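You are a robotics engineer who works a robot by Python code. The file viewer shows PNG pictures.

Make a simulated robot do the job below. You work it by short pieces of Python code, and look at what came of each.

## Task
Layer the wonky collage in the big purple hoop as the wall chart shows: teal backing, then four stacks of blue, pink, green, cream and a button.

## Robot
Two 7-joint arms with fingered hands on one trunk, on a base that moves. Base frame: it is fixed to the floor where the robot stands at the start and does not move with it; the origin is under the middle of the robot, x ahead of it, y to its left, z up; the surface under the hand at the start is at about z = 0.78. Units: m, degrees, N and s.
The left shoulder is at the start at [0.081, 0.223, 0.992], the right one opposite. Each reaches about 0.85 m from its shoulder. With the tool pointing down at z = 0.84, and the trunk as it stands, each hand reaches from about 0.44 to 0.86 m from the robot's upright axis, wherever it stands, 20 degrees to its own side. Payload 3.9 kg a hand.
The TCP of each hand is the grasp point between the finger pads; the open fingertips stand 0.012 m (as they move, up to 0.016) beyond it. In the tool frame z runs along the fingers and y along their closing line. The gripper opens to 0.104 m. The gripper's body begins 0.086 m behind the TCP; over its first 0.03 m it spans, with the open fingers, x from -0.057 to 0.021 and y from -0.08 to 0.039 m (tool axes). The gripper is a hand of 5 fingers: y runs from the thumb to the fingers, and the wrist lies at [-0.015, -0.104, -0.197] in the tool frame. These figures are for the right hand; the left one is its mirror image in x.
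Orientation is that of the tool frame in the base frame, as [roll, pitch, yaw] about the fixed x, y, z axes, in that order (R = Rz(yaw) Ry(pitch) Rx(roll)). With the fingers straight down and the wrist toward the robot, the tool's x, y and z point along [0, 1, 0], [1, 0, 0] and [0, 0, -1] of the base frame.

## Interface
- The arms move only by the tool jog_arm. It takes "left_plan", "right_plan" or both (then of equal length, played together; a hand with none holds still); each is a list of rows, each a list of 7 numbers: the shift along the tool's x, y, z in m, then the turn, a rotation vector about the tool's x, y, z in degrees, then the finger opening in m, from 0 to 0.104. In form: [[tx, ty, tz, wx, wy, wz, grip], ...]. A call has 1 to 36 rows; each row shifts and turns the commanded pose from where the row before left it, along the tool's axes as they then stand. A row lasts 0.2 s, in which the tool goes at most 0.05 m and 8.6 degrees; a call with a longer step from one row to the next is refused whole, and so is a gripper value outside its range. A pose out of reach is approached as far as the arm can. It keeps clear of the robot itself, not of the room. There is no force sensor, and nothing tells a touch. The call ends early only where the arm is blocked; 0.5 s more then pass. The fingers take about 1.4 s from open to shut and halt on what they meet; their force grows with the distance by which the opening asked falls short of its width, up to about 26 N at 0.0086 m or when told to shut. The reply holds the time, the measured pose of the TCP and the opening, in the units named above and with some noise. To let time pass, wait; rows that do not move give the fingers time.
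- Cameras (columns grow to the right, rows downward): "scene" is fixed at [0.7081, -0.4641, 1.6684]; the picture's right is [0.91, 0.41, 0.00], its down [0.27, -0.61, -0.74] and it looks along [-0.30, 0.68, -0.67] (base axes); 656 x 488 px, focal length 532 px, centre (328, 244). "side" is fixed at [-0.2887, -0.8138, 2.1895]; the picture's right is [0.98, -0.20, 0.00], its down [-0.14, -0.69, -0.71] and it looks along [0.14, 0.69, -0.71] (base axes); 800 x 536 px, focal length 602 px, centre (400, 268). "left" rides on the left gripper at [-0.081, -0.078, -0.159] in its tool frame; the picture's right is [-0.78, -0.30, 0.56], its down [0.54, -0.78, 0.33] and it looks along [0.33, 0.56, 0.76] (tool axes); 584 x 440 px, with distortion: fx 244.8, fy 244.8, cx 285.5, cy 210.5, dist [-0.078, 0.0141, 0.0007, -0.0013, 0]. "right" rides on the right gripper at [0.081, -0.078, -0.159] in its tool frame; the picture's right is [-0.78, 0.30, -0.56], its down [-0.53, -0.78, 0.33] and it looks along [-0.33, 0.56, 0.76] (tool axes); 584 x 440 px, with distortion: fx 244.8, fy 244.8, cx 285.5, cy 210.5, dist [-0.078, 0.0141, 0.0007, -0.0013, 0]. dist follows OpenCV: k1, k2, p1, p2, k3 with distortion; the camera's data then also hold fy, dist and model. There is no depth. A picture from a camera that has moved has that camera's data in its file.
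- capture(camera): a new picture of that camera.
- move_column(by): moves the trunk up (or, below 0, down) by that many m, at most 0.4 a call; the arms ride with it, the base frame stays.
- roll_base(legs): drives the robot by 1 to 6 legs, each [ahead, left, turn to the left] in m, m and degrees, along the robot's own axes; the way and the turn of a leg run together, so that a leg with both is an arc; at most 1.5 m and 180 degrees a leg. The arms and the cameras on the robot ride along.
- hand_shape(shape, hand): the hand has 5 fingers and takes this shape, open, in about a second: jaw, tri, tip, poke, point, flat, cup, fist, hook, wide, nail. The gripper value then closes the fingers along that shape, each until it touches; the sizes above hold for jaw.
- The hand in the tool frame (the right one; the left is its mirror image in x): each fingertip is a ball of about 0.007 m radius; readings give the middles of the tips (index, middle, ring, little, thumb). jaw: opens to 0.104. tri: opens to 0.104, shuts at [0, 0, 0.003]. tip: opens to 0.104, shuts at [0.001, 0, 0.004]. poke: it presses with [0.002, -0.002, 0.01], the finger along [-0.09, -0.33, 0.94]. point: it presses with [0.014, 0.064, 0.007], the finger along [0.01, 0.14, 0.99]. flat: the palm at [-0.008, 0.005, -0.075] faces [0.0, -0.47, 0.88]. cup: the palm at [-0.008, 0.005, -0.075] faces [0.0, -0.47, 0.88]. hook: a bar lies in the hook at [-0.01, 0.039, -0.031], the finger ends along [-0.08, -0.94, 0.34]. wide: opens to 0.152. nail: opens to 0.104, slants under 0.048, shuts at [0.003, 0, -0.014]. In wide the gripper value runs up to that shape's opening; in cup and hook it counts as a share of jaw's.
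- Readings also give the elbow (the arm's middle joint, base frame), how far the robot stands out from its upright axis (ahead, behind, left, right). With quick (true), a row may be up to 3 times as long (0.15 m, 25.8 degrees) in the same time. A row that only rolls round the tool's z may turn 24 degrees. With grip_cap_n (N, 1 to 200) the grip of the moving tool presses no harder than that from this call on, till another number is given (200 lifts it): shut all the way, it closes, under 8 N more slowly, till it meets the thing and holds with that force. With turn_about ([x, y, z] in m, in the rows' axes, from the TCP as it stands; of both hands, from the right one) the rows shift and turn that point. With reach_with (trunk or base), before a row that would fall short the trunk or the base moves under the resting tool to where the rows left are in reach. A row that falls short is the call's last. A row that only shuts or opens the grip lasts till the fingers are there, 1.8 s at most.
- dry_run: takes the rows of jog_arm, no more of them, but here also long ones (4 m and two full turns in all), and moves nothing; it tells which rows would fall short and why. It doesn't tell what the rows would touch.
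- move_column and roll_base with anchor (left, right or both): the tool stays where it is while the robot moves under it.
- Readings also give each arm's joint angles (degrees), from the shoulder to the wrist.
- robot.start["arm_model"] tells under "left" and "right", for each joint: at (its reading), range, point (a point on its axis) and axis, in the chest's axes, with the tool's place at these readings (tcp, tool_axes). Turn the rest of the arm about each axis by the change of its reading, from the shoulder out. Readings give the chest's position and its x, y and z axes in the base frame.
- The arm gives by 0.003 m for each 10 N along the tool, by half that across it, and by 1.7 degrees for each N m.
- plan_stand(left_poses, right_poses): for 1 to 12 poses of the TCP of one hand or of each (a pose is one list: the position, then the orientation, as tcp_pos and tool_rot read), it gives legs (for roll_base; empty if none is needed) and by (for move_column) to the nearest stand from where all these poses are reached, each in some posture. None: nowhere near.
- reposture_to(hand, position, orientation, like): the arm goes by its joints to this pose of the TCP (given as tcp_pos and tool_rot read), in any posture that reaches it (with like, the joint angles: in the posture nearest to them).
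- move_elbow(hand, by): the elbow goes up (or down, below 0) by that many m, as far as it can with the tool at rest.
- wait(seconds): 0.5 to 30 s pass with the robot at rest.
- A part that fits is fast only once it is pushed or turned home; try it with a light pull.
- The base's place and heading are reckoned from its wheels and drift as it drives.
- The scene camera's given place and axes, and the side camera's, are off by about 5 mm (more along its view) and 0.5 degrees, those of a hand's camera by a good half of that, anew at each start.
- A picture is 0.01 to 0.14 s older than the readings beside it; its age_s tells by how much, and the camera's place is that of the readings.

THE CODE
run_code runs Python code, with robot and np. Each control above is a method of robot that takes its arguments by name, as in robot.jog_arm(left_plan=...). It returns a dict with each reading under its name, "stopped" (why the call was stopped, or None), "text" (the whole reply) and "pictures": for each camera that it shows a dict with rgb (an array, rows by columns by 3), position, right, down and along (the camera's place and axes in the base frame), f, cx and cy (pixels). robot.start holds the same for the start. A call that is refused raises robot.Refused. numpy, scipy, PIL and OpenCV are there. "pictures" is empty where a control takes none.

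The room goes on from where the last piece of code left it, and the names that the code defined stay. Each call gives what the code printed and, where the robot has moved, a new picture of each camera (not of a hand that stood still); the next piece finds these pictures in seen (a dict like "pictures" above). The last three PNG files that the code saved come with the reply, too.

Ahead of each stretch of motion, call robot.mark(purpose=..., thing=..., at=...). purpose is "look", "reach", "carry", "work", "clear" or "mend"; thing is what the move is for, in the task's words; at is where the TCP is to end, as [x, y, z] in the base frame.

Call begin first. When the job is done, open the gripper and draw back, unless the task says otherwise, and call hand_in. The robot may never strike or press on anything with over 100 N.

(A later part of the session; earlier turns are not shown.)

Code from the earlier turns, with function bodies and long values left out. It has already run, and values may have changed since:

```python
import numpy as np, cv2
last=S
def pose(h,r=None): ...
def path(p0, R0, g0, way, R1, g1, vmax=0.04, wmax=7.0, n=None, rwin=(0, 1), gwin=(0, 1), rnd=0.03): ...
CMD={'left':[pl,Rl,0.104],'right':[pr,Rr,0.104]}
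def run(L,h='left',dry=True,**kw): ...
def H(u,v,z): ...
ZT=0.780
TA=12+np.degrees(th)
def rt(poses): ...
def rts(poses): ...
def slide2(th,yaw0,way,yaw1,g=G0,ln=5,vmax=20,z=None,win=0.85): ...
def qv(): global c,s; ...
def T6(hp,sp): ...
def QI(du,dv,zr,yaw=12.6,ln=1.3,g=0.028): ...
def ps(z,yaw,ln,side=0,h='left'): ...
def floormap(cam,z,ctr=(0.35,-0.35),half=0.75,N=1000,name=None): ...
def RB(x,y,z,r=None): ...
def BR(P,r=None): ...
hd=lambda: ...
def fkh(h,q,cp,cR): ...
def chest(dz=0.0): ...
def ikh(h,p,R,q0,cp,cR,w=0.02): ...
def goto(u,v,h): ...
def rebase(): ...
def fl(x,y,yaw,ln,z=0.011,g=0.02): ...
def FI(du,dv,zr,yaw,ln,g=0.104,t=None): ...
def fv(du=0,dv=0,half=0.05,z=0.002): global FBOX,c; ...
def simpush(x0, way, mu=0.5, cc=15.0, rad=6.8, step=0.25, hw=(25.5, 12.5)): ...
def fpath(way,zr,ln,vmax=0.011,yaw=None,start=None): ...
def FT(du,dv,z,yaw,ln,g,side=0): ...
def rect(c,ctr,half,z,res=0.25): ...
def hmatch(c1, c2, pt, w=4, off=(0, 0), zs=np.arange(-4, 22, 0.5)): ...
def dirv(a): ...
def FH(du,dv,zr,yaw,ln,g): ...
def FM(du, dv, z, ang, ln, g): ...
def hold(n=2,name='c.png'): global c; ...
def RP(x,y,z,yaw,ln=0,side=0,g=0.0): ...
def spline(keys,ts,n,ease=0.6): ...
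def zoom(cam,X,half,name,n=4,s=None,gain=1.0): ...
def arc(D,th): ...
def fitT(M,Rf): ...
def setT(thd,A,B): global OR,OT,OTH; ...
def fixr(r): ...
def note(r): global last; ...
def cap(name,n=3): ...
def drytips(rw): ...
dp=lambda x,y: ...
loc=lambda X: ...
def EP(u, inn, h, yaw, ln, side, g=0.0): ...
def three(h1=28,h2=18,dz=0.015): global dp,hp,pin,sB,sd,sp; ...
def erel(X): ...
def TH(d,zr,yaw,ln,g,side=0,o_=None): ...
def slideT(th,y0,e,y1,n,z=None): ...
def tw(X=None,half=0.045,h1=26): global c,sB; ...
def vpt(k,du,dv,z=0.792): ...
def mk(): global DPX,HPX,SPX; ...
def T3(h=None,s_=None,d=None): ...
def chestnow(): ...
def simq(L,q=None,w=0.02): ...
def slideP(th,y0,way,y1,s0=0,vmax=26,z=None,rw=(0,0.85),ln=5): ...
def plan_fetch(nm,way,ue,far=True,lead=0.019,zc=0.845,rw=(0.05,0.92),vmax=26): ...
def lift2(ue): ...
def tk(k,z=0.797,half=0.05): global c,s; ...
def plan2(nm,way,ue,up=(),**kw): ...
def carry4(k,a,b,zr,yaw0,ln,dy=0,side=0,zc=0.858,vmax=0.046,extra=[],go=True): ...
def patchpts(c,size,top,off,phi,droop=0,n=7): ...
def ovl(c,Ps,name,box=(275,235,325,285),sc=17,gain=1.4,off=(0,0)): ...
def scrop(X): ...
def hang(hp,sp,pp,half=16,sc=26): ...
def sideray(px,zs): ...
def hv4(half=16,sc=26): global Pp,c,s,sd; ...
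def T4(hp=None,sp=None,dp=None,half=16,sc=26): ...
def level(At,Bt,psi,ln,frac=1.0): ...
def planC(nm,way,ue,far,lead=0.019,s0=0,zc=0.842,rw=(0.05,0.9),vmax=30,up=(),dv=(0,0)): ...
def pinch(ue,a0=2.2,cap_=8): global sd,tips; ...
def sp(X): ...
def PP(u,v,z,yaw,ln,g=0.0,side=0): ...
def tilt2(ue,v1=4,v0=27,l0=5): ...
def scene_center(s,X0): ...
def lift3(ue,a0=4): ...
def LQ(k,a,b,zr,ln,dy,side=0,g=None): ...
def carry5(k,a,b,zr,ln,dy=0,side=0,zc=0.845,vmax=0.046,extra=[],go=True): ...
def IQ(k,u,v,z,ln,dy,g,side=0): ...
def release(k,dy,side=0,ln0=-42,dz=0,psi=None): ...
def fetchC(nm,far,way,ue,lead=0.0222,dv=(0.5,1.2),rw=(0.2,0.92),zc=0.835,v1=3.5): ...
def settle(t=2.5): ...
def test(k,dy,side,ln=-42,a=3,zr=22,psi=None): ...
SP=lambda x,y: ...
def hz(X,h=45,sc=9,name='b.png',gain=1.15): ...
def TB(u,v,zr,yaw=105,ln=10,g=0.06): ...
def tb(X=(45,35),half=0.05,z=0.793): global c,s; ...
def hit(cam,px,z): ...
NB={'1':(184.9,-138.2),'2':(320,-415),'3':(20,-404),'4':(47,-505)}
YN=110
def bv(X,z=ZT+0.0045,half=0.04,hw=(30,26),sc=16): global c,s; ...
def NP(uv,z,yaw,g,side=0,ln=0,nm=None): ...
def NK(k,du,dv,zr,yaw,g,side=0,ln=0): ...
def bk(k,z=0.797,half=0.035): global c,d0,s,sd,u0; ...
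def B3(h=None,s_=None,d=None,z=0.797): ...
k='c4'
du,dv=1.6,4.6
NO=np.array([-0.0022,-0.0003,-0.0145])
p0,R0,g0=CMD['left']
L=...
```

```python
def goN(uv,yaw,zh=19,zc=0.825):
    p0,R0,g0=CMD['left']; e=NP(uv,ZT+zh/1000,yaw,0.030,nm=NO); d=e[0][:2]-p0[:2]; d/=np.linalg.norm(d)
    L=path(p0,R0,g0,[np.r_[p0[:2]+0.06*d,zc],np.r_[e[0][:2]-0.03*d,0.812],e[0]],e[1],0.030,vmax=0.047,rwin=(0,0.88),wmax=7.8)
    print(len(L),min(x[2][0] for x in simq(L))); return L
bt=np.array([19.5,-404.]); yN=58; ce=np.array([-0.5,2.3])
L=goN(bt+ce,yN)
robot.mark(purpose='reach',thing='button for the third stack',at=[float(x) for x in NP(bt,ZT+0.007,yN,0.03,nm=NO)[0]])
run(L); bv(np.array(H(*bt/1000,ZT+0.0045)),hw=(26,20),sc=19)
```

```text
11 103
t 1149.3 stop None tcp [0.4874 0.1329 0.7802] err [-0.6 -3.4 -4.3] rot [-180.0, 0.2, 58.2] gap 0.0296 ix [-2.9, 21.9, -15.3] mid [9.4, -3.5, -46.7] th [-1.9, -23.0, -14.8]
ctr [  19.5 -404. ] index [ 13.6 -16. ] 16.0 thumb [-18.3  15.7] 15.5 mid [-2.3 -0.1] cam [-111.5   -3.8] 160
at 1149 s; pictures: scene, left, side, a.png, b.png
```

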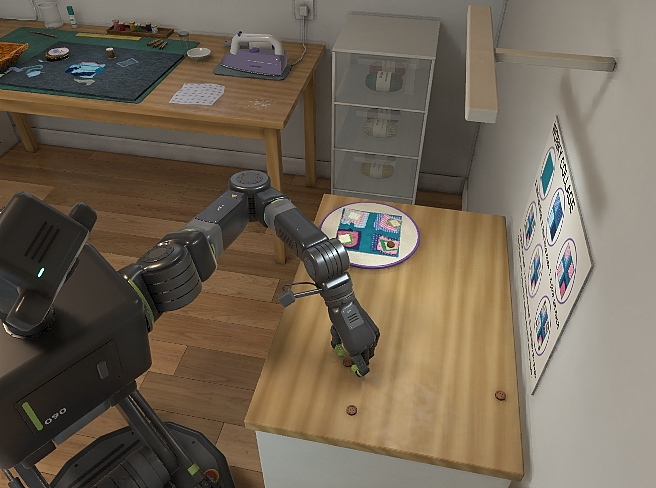

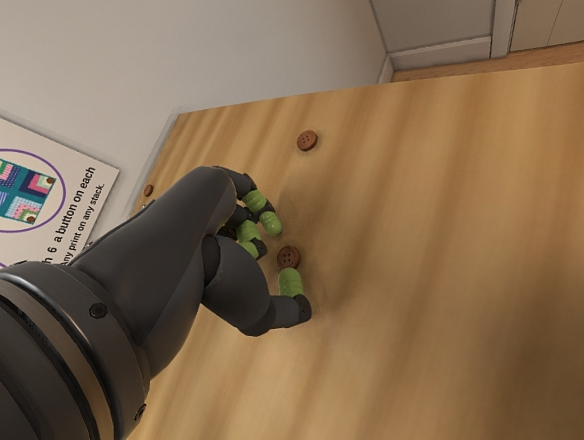

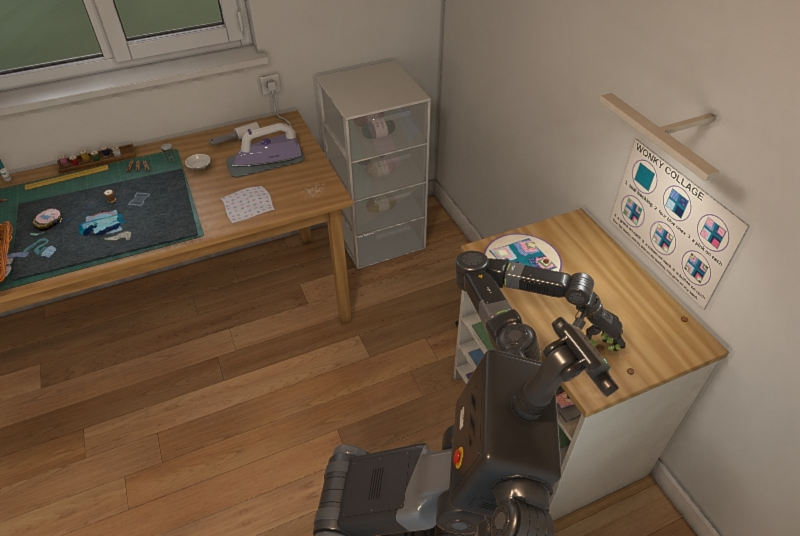

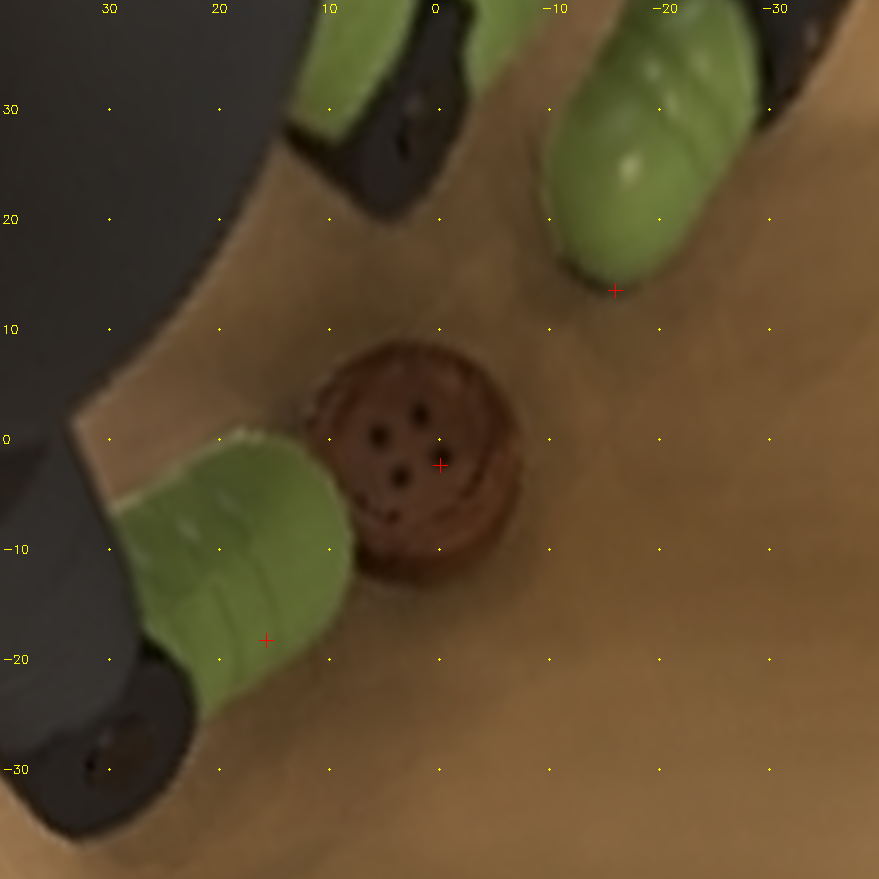

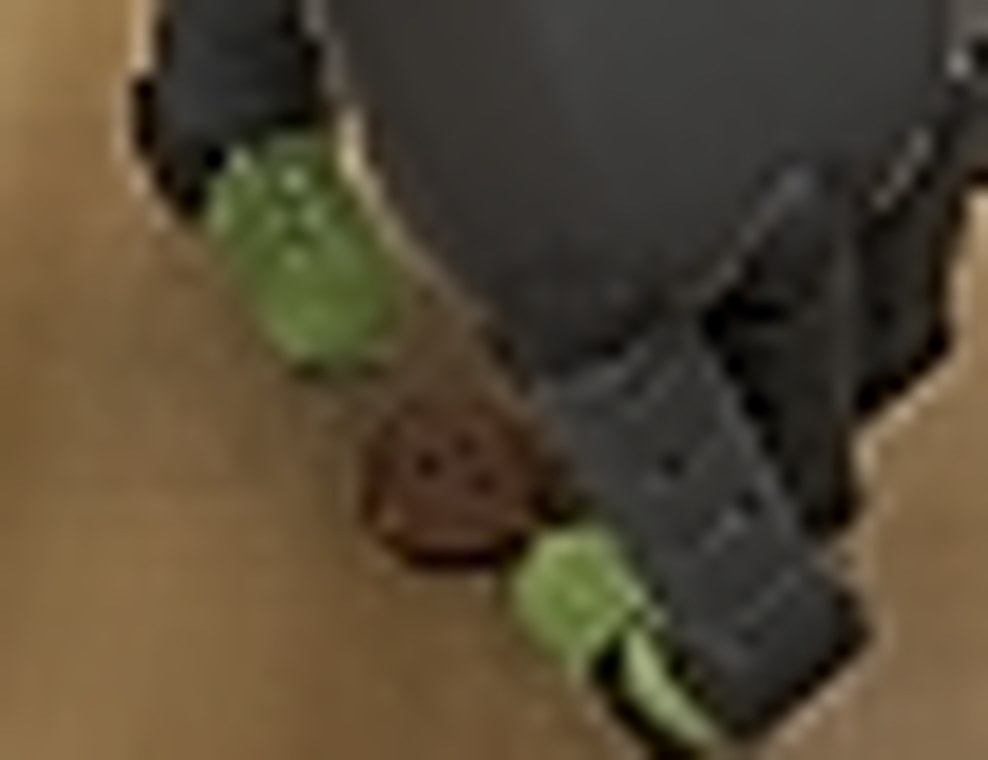

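```python
def pickN(b2,yaw,z0=10.0,zs=(14.5,)):
    L=[NP(b2,ZT+z/1000,yaw,0.030,nm=NO) for z in list(zs)+[z0]]+[NP(b2,ZT+z0/1000,yaw,0.0,nm=NO)]
    run(L,grip_cap_n=5); T=np.array(last['left_fingertips']); print(T[[0,4]]*1000); return np.linalg.norm(T[0]-T[4])*1000
def liftN(b2,yaw,z0=10.0):
    run([NP(b2,ZT+(z0+dz)/1000,yaw,0.0,nm=NO) for dz in (6,14,22,30)])
    p,R=pose('left'); Xm=p+R@np.mean(np.array(last['left_fingertips'])[[0,4]],0); bv(Xm,z=Xm[2]-0.003,hw=(26,20),sc=19)
b2=bt+ce+[1.5,2.3]; d=pickN(b2,yN,9.8); print(d)
if 27<d<35:
    robot.mark(purpose='carry',thing='button for the third stack',at=[float(x) for x in NK('c3',-1.5,-3.5,16,100,0)[0]])
    liftN(b2,yN,9.8)
else: bv(np.array(H(*bt/1000,ZT+0.0045)),hw=(26,20),sc=19)
```

```text
t 1151.0 stop None tcp [0.4901 0.1356 0.7732] err [ 1.1 -3.2 -2.1] rot [179.8, 0.2, 58.2] gap 0.0171 ix [-2.8, 15.3, -13.9] mid [9.4, -3.5, -46.7] th [-1.3, -16.1, -15.4]
[[ -2.8  15.3 -13.9]
 [ -1.3 -16.1 -15.4]]
31.471574476025186
t 1152.2 stop None tcp [0.4877 0.1356 0.8029] err [-1.3 -3.2 -2.4] rot [179.9, 0.1, 58.2] gap 0.014 ix [-2.9, 14.3, -14.1] mid [9.3, -2.9, -53.9] th [-1.3, -16.1, -15.4]
ctr [  18.2 -401.8] index [ 10.9 -10.2] 37.0 thumb [-10.   11.9] 38.2 mid [0.4 0.9] cam [-108.8   -3.2] 182
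at 1152 s; pictures: scene, left, side, a.png, b.png
```

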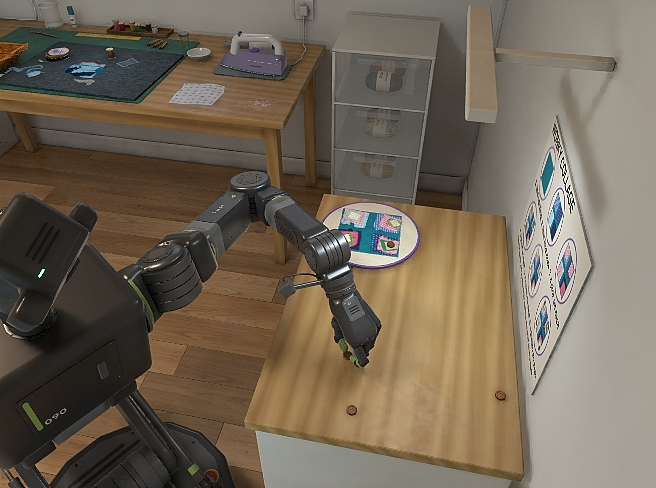

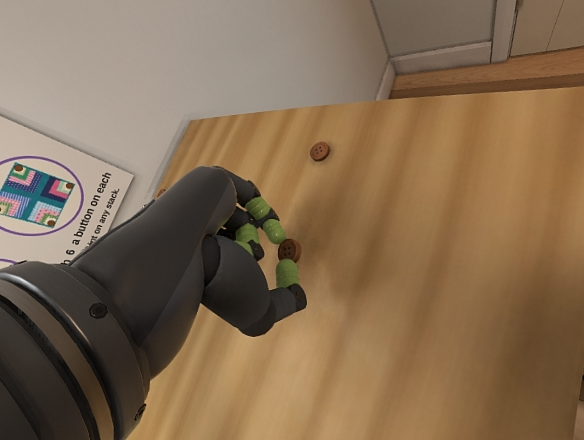

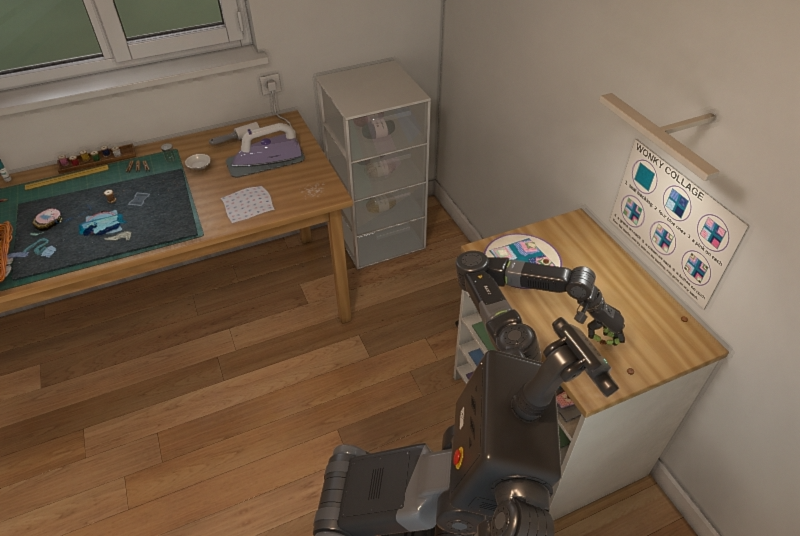

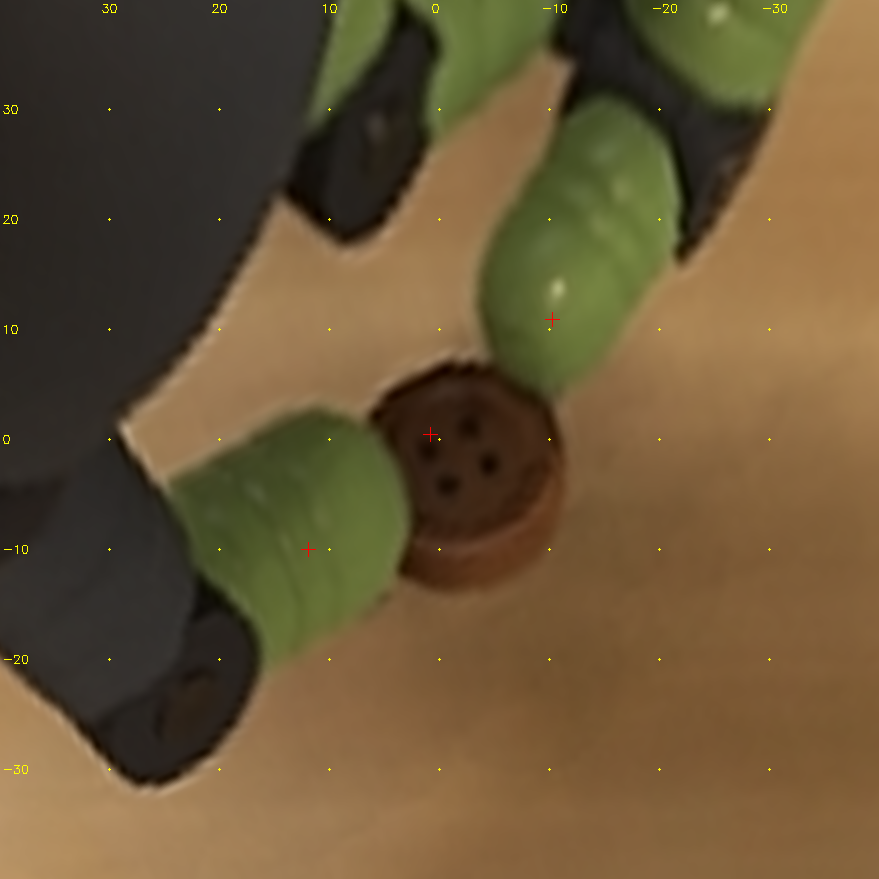

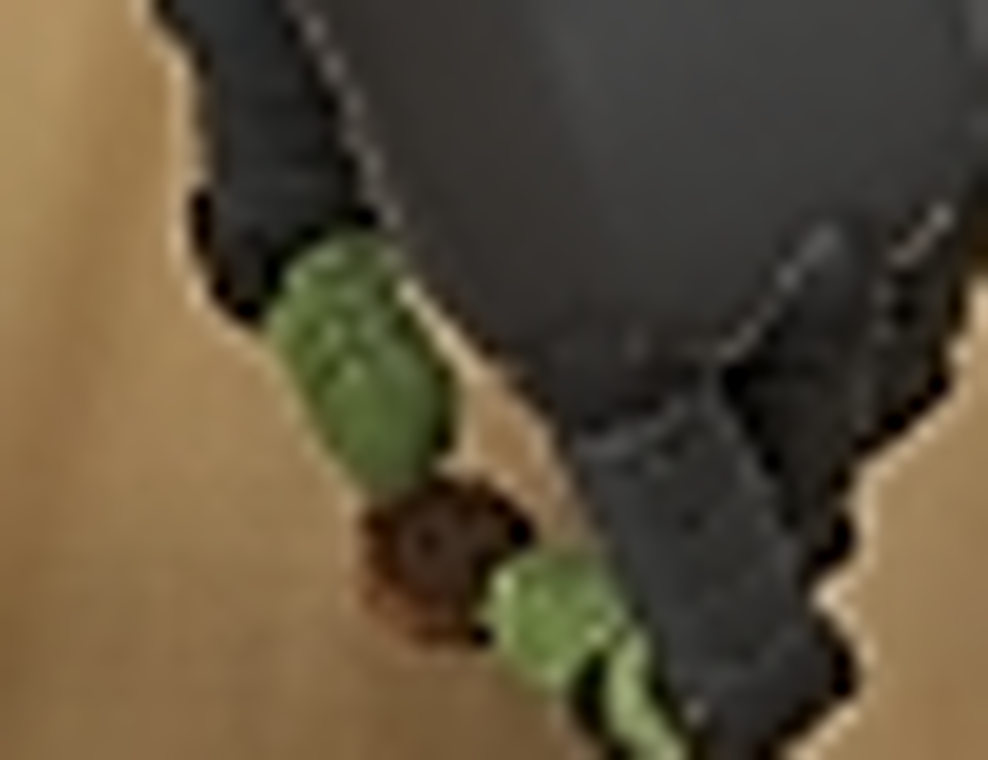

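```python
NM=np.array([-0.004,-0.001,-0.0145]); k='c3'; YN=92
def carryN(k,du,dv,zr,yaw,zc=0.822,vmax=0.042):
    p0,R0,g0=CMD['left']; e=NK(k,du,dv,zr,yaw,0.0); d=e[0][:2]-p0[:2]; d/=np.linalg.norm(d)
    L=path(p0,R0,0,[np.r_[p0[:2]+0.05*d,zc],np.r_[e[0][:2]-0.03*d,zc],e[0]],e[1],0,vmax=vmax,rwin=(0,0.85))
    print(len(L),rt(L+[NK(k,du,dv,13,yaw,0.0)]),min(x[2][0] for x in simq(L))); return L
L=carryN(k,-1.5,-1,36,YN); run(L); bk(k)
```

```text
15 OK 88
t 1155.7 stop None tcp [0.4355 0.5826 0.8122] err [-0.9 -3.1 -0.3] rot [-179.8, -0.2, 91.9] gap 0.0128 ix [-3.4, 13.5, -13.0] mid [8.5, -3.2, -55.1] th [-3.3, -15.2, -14.9]
mid [-2.5 -3.2 35.6] index [11.6 -5.7 34.6] thumb [-16.6  -0.7  36.6] cam [-90.4 -66.4 180.9] gap
at 1156 s; pictures: scene, left, side, a.png, b.png
```

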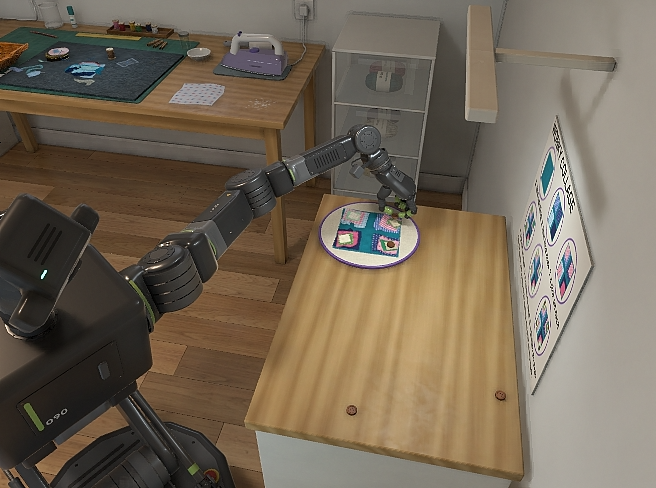

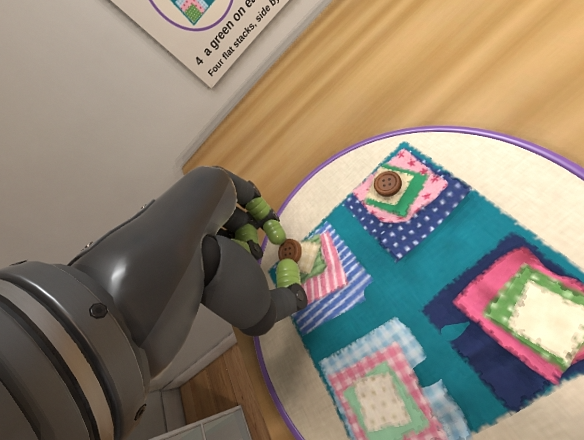

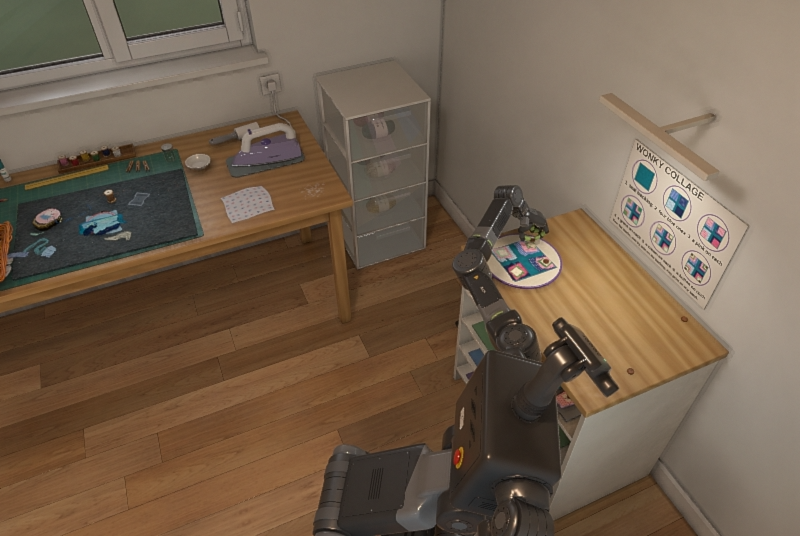

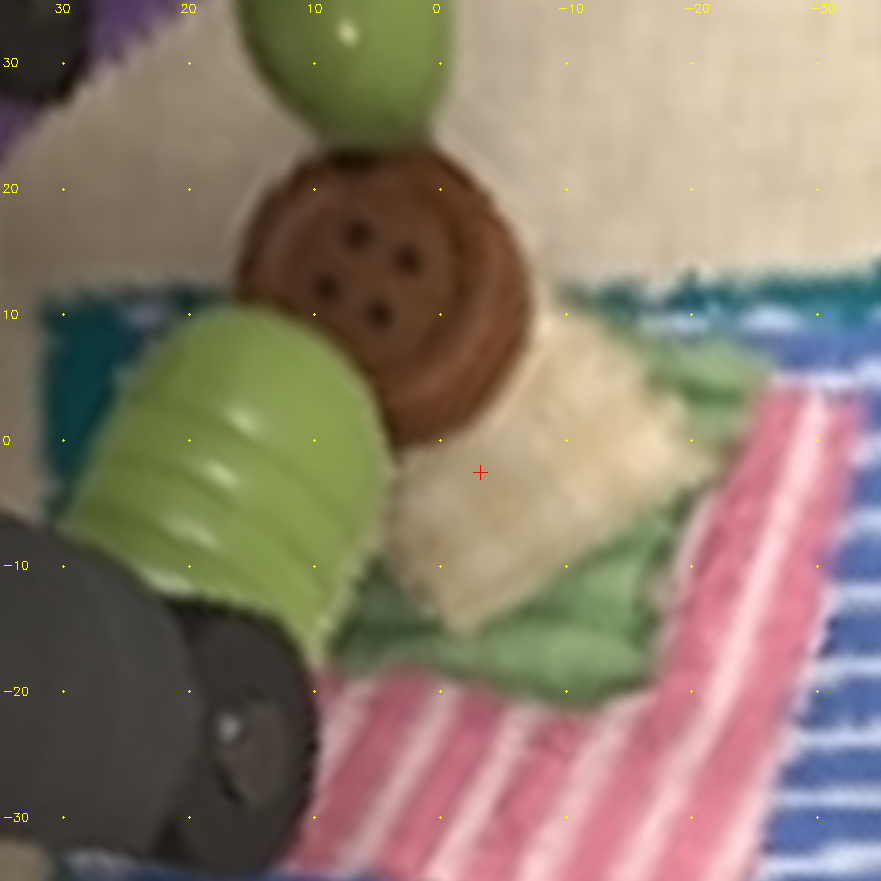

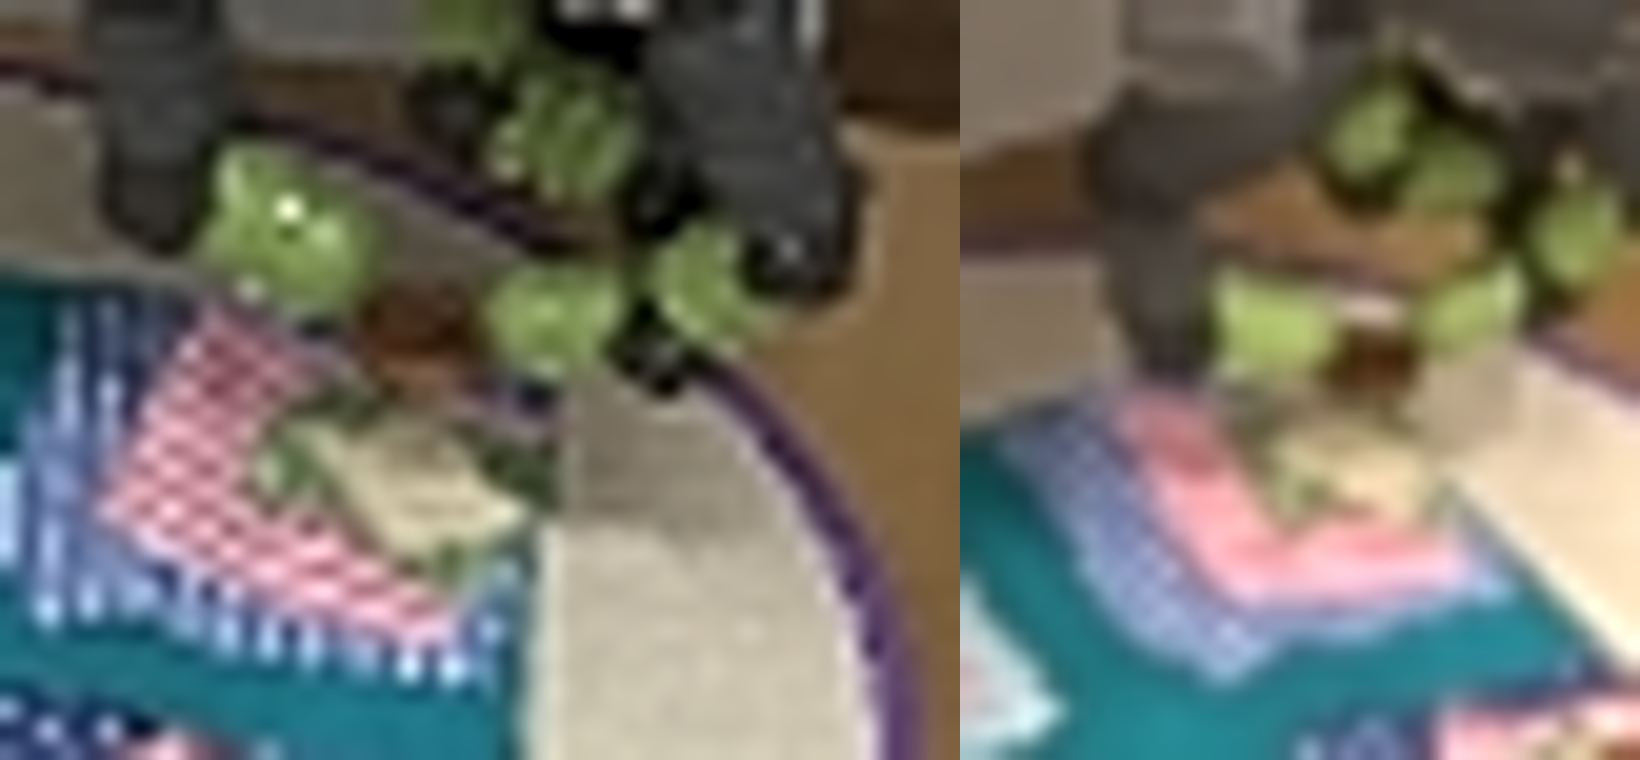

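```python
du,dv=-2.2,-1.2
run([NK(k,du,dv,z,YN,0.0) for z in (28,20,15.5)]); bk(k)
```

```text
t 1156.8 stop None tcp [0.4369 0.5836 0.7909] err [ 1.1 -1.7 -1.1] rot [-179.7, -0.2, 91.9] gap 0.0128 ix [-3.4, 13.5, -13.0] mid [9.4, -2.9, -53.7] th [-3.3, -15.2, -14.9]
mid [-2.3 -1.8 13.4] index [11.8 -4.3 12.4] thumb [-16.5   0.7  14.4] cam [-90.1 -65.3 158.6] gap
at 1157 s; pictures: scene, left, side, a.png, b.png
```

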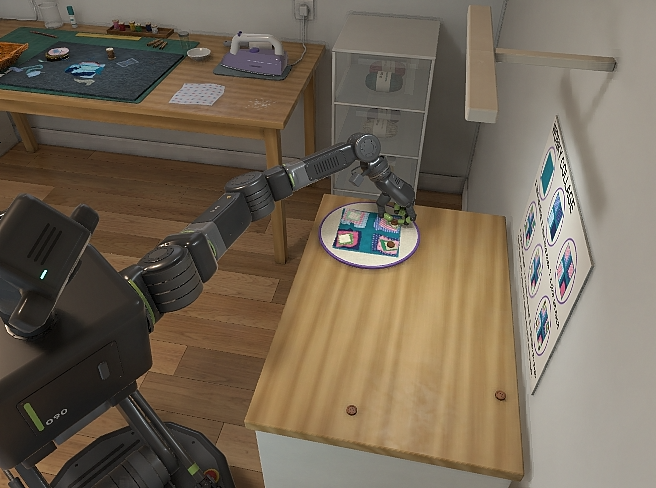

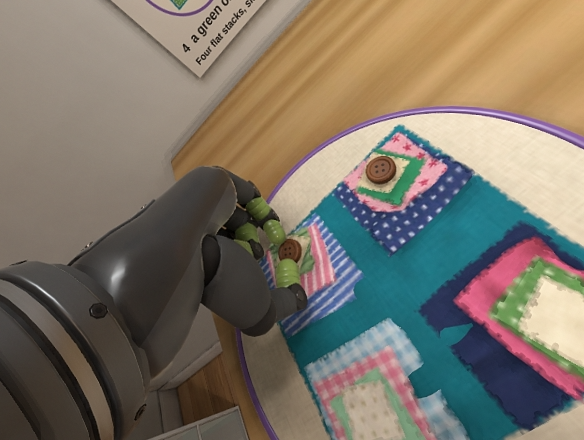

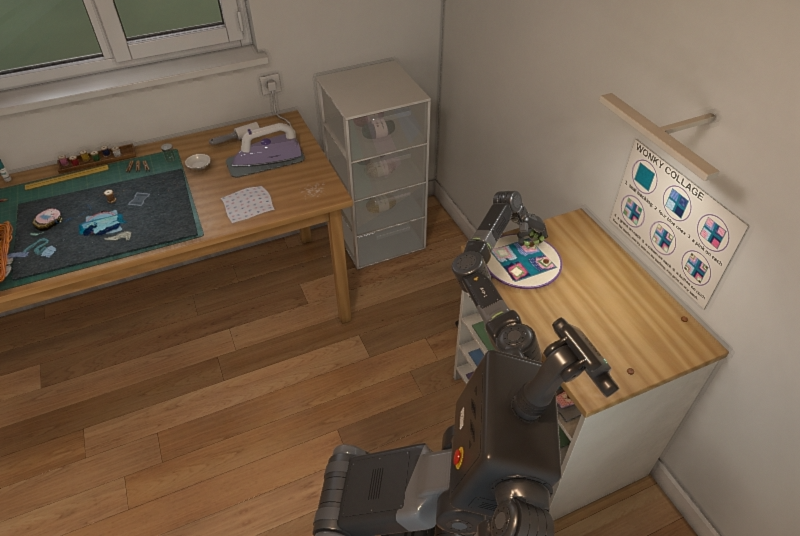

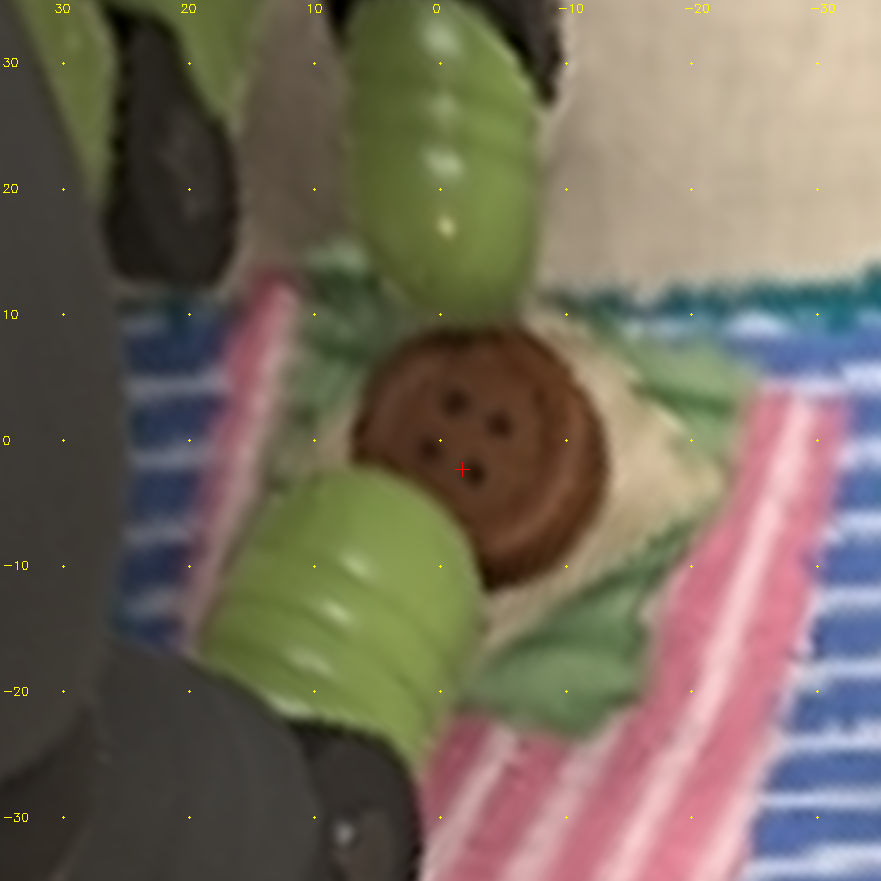

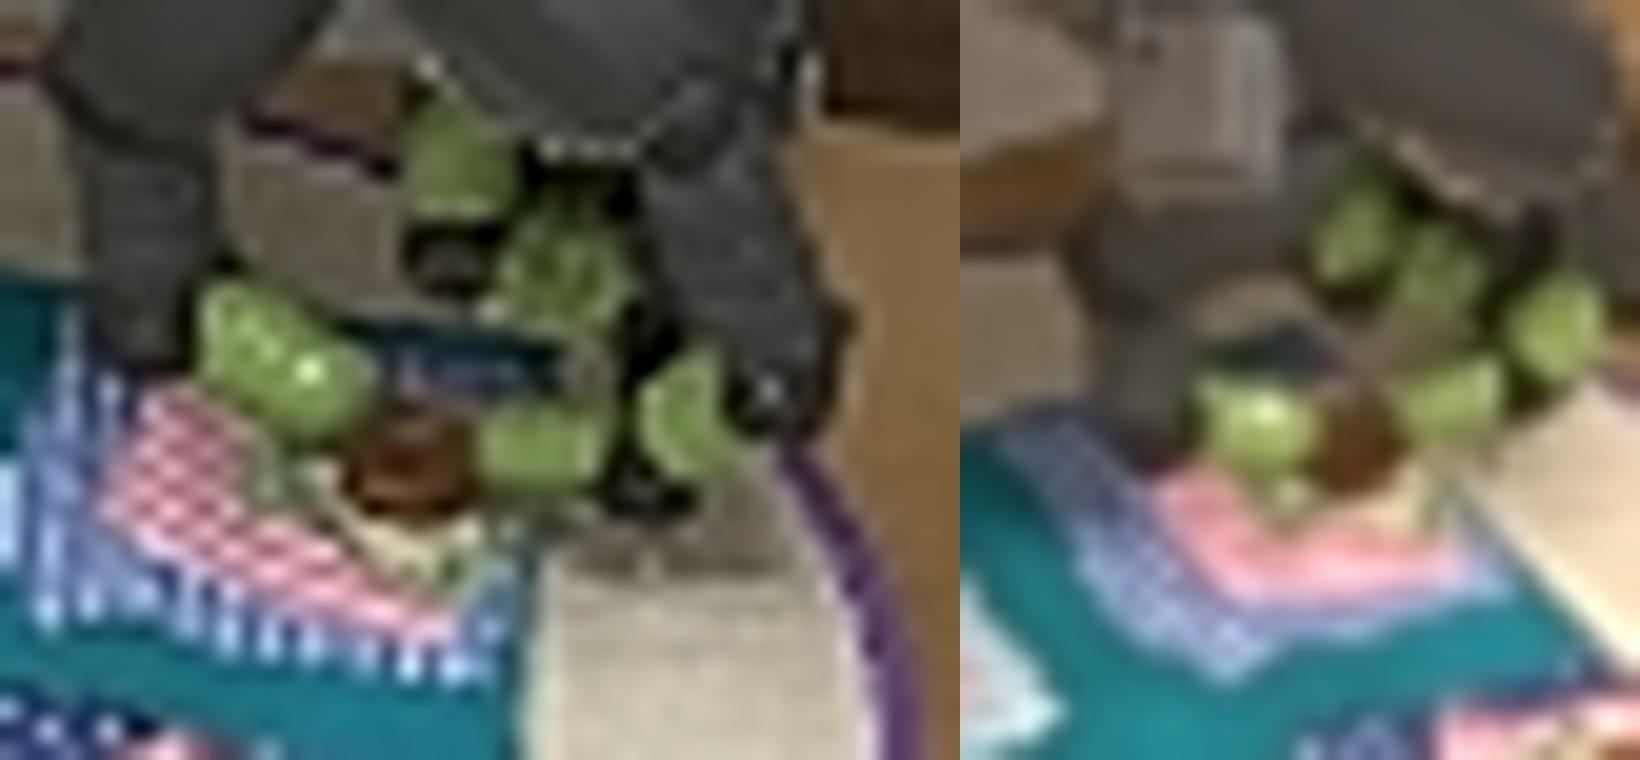

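```python
def dropN(k,du,dv,z,yaw,sh=2.5):
    d=np.array([np.sin(np.radians(yaw-TA)),-np.cos(np.radians(yaw-TA))])*sh
    L=[NK(k,du+d[0]/2,dv+d[1]/2,z+0.3,yaw,0.018),NK(k,du+d[0],dv+d[1],z+0.8,yaw,0.022),NK(k,du+d[0],dv+d[1],z+3,yaw,0.0225),NK(k,du+d[0],dv+d[1],z+10,yaw,0.026),NK(k,du+d[0],dv+d[1]-1,z+20,yaw,0.029),NK(k,du+d[0]-2,dv+d[1]-6,46,yaw,0.030)]
    return L
L=dropN(k,du,dv,15.5,YN)
robot.mark(purpose='clear',thing='button on the third stack',at=[float(x) for x in L[-1][0]])
run(L); bk(k)
```

```text
t 1158.3 stop None tcp [0.4364 0.5763 0.8201] err [-1.1 -2.8 -2.4] rot [-179.7, -0.3, 91.9] gap 0.0301 ix [-1.4, 21.8, -13.3] mid [8.1, -3.4, -47.2] th [-2.2, -23.1, -14.7]
mid [-2.1 -7.4 42.9] index [ 20.1 -10.9  42. ] thumb [-24.3  -4.   43.7] cam [-90.2 -72.6 188. ] gap
at 1158 s; pictures: scene, left, side, a.png, b.png
```

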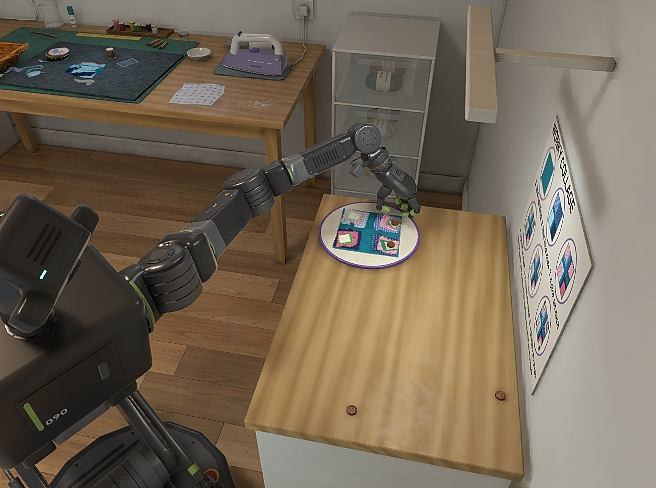

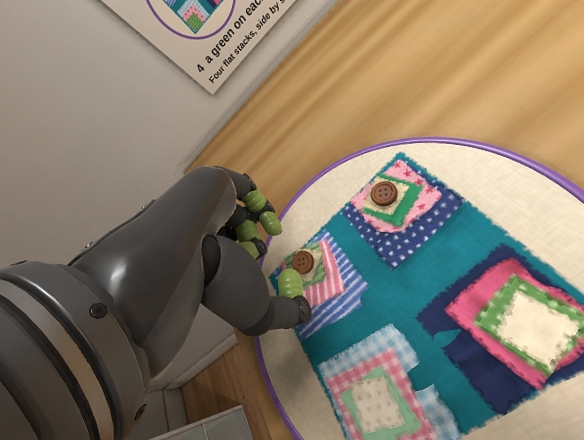

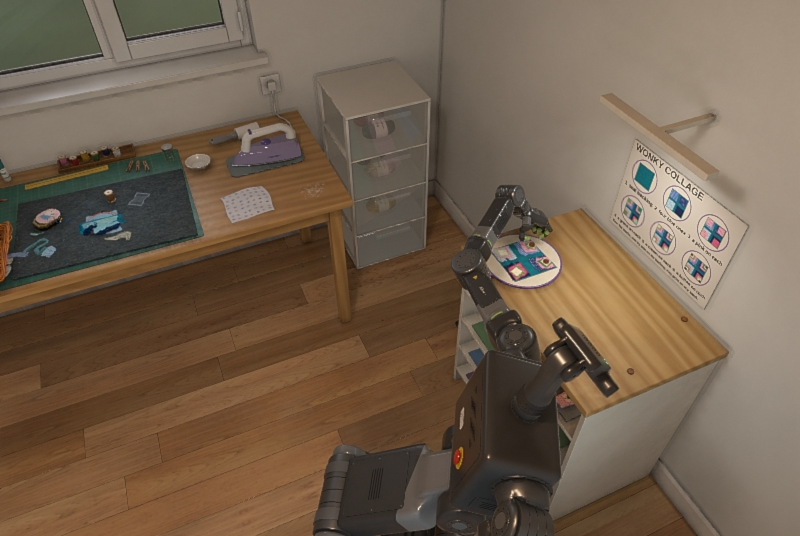

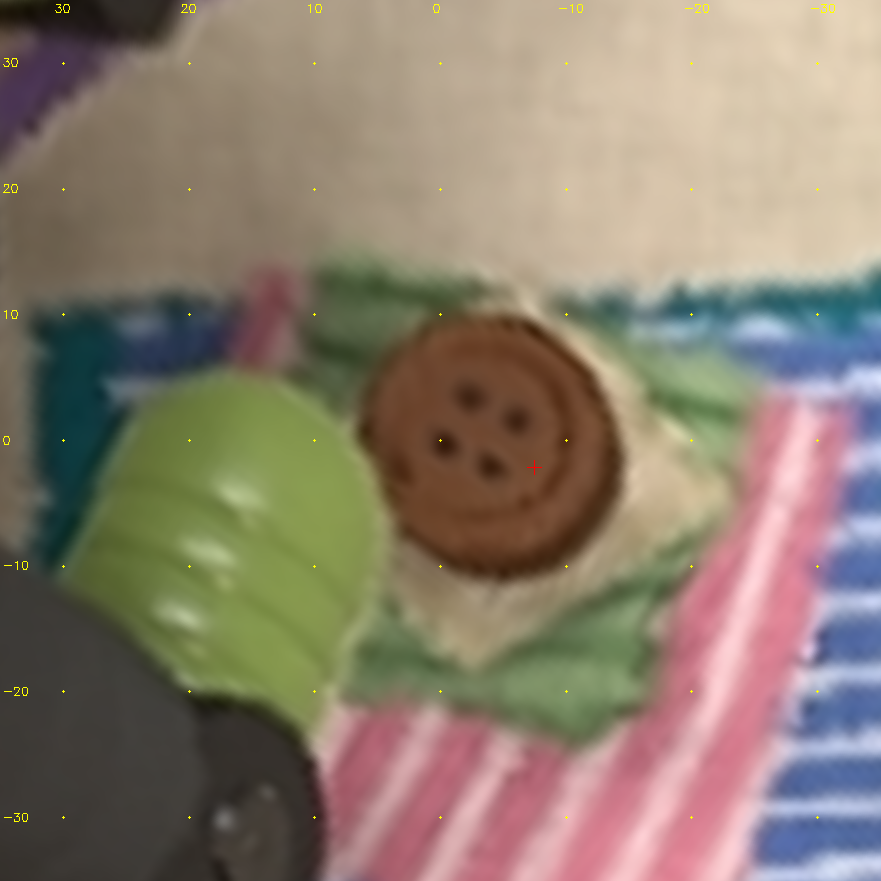

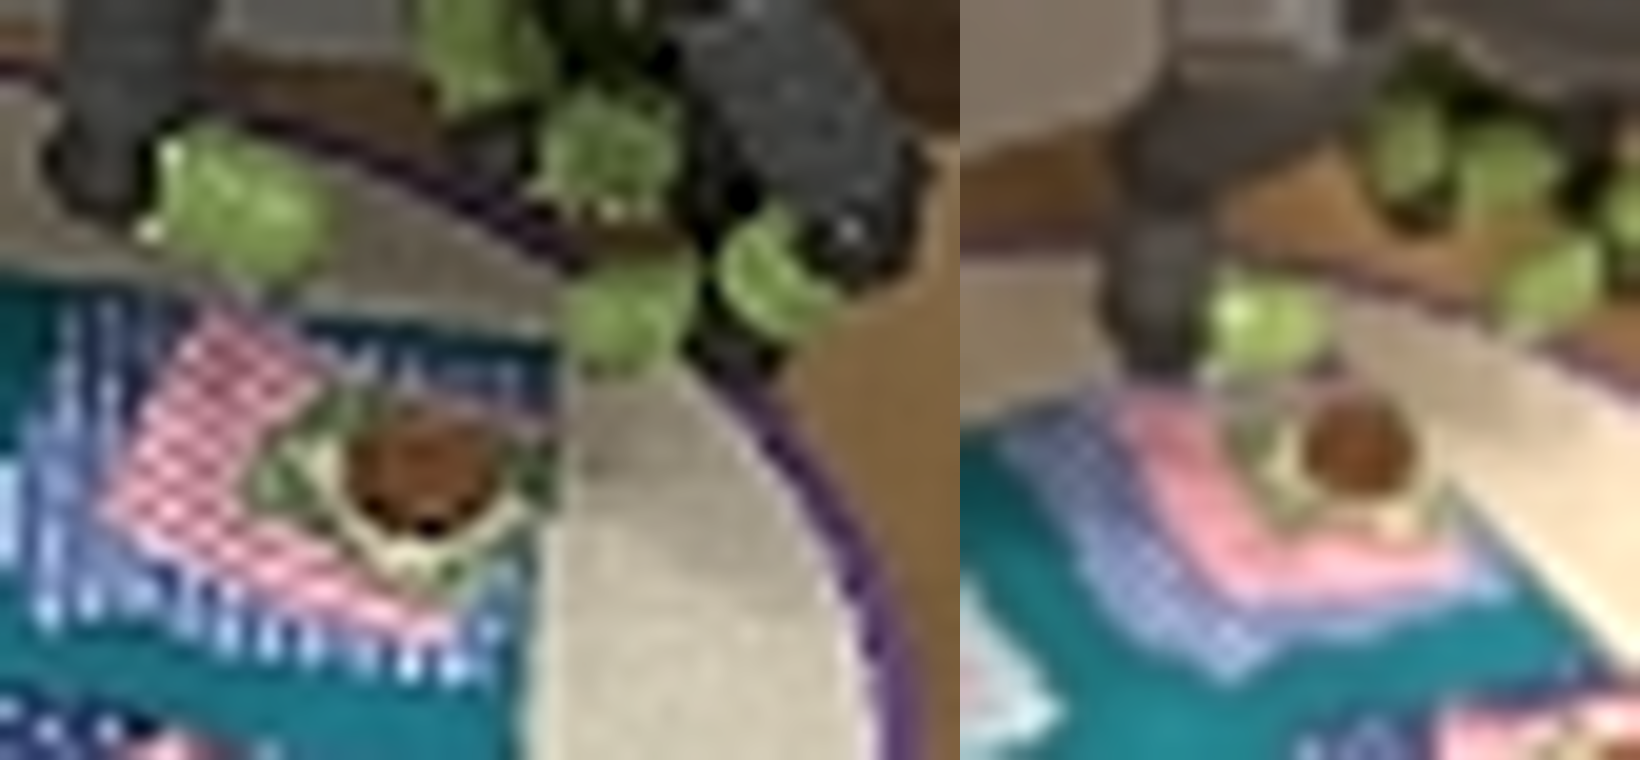

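```python
bt=np.array([45.5,-503.]); yN=45; ce=np.array([0.8,2.3])
L=goN(bt+ce,yN,zc=0.83)
robot.mark(purpose='reach',thing='button for the second stack',at=[float(x) for x in NP(bt,ZT+0.007,yN,0.03,nm=NO)[0]])
run(L); bv(np.array(H(*bt/1000,ZT+0.0045)),hw=(26,20),sc=19)
```

```text
16 91
t 1162.2 stop None tcp [0.537  0.0435 0.7833] err [ 1.8 -1.  -1.2] rot [-179.9, -0.2, 45.1] gap 0.0301 ix [-1.4, 21.8, -13.3] mid [8.1, -3.4, -47.2] th [-2.2, -23.1, -14.7]
ctr [  45.5 -503. ] index [ 15.5 -16.1] 16.1 thumb [-9.9 21. ] 17.5 mid [2.8 2.4] cam [-105.3   22.7] 162
at 1162 s; pictures: scene, left, side, a.png, b.png
```

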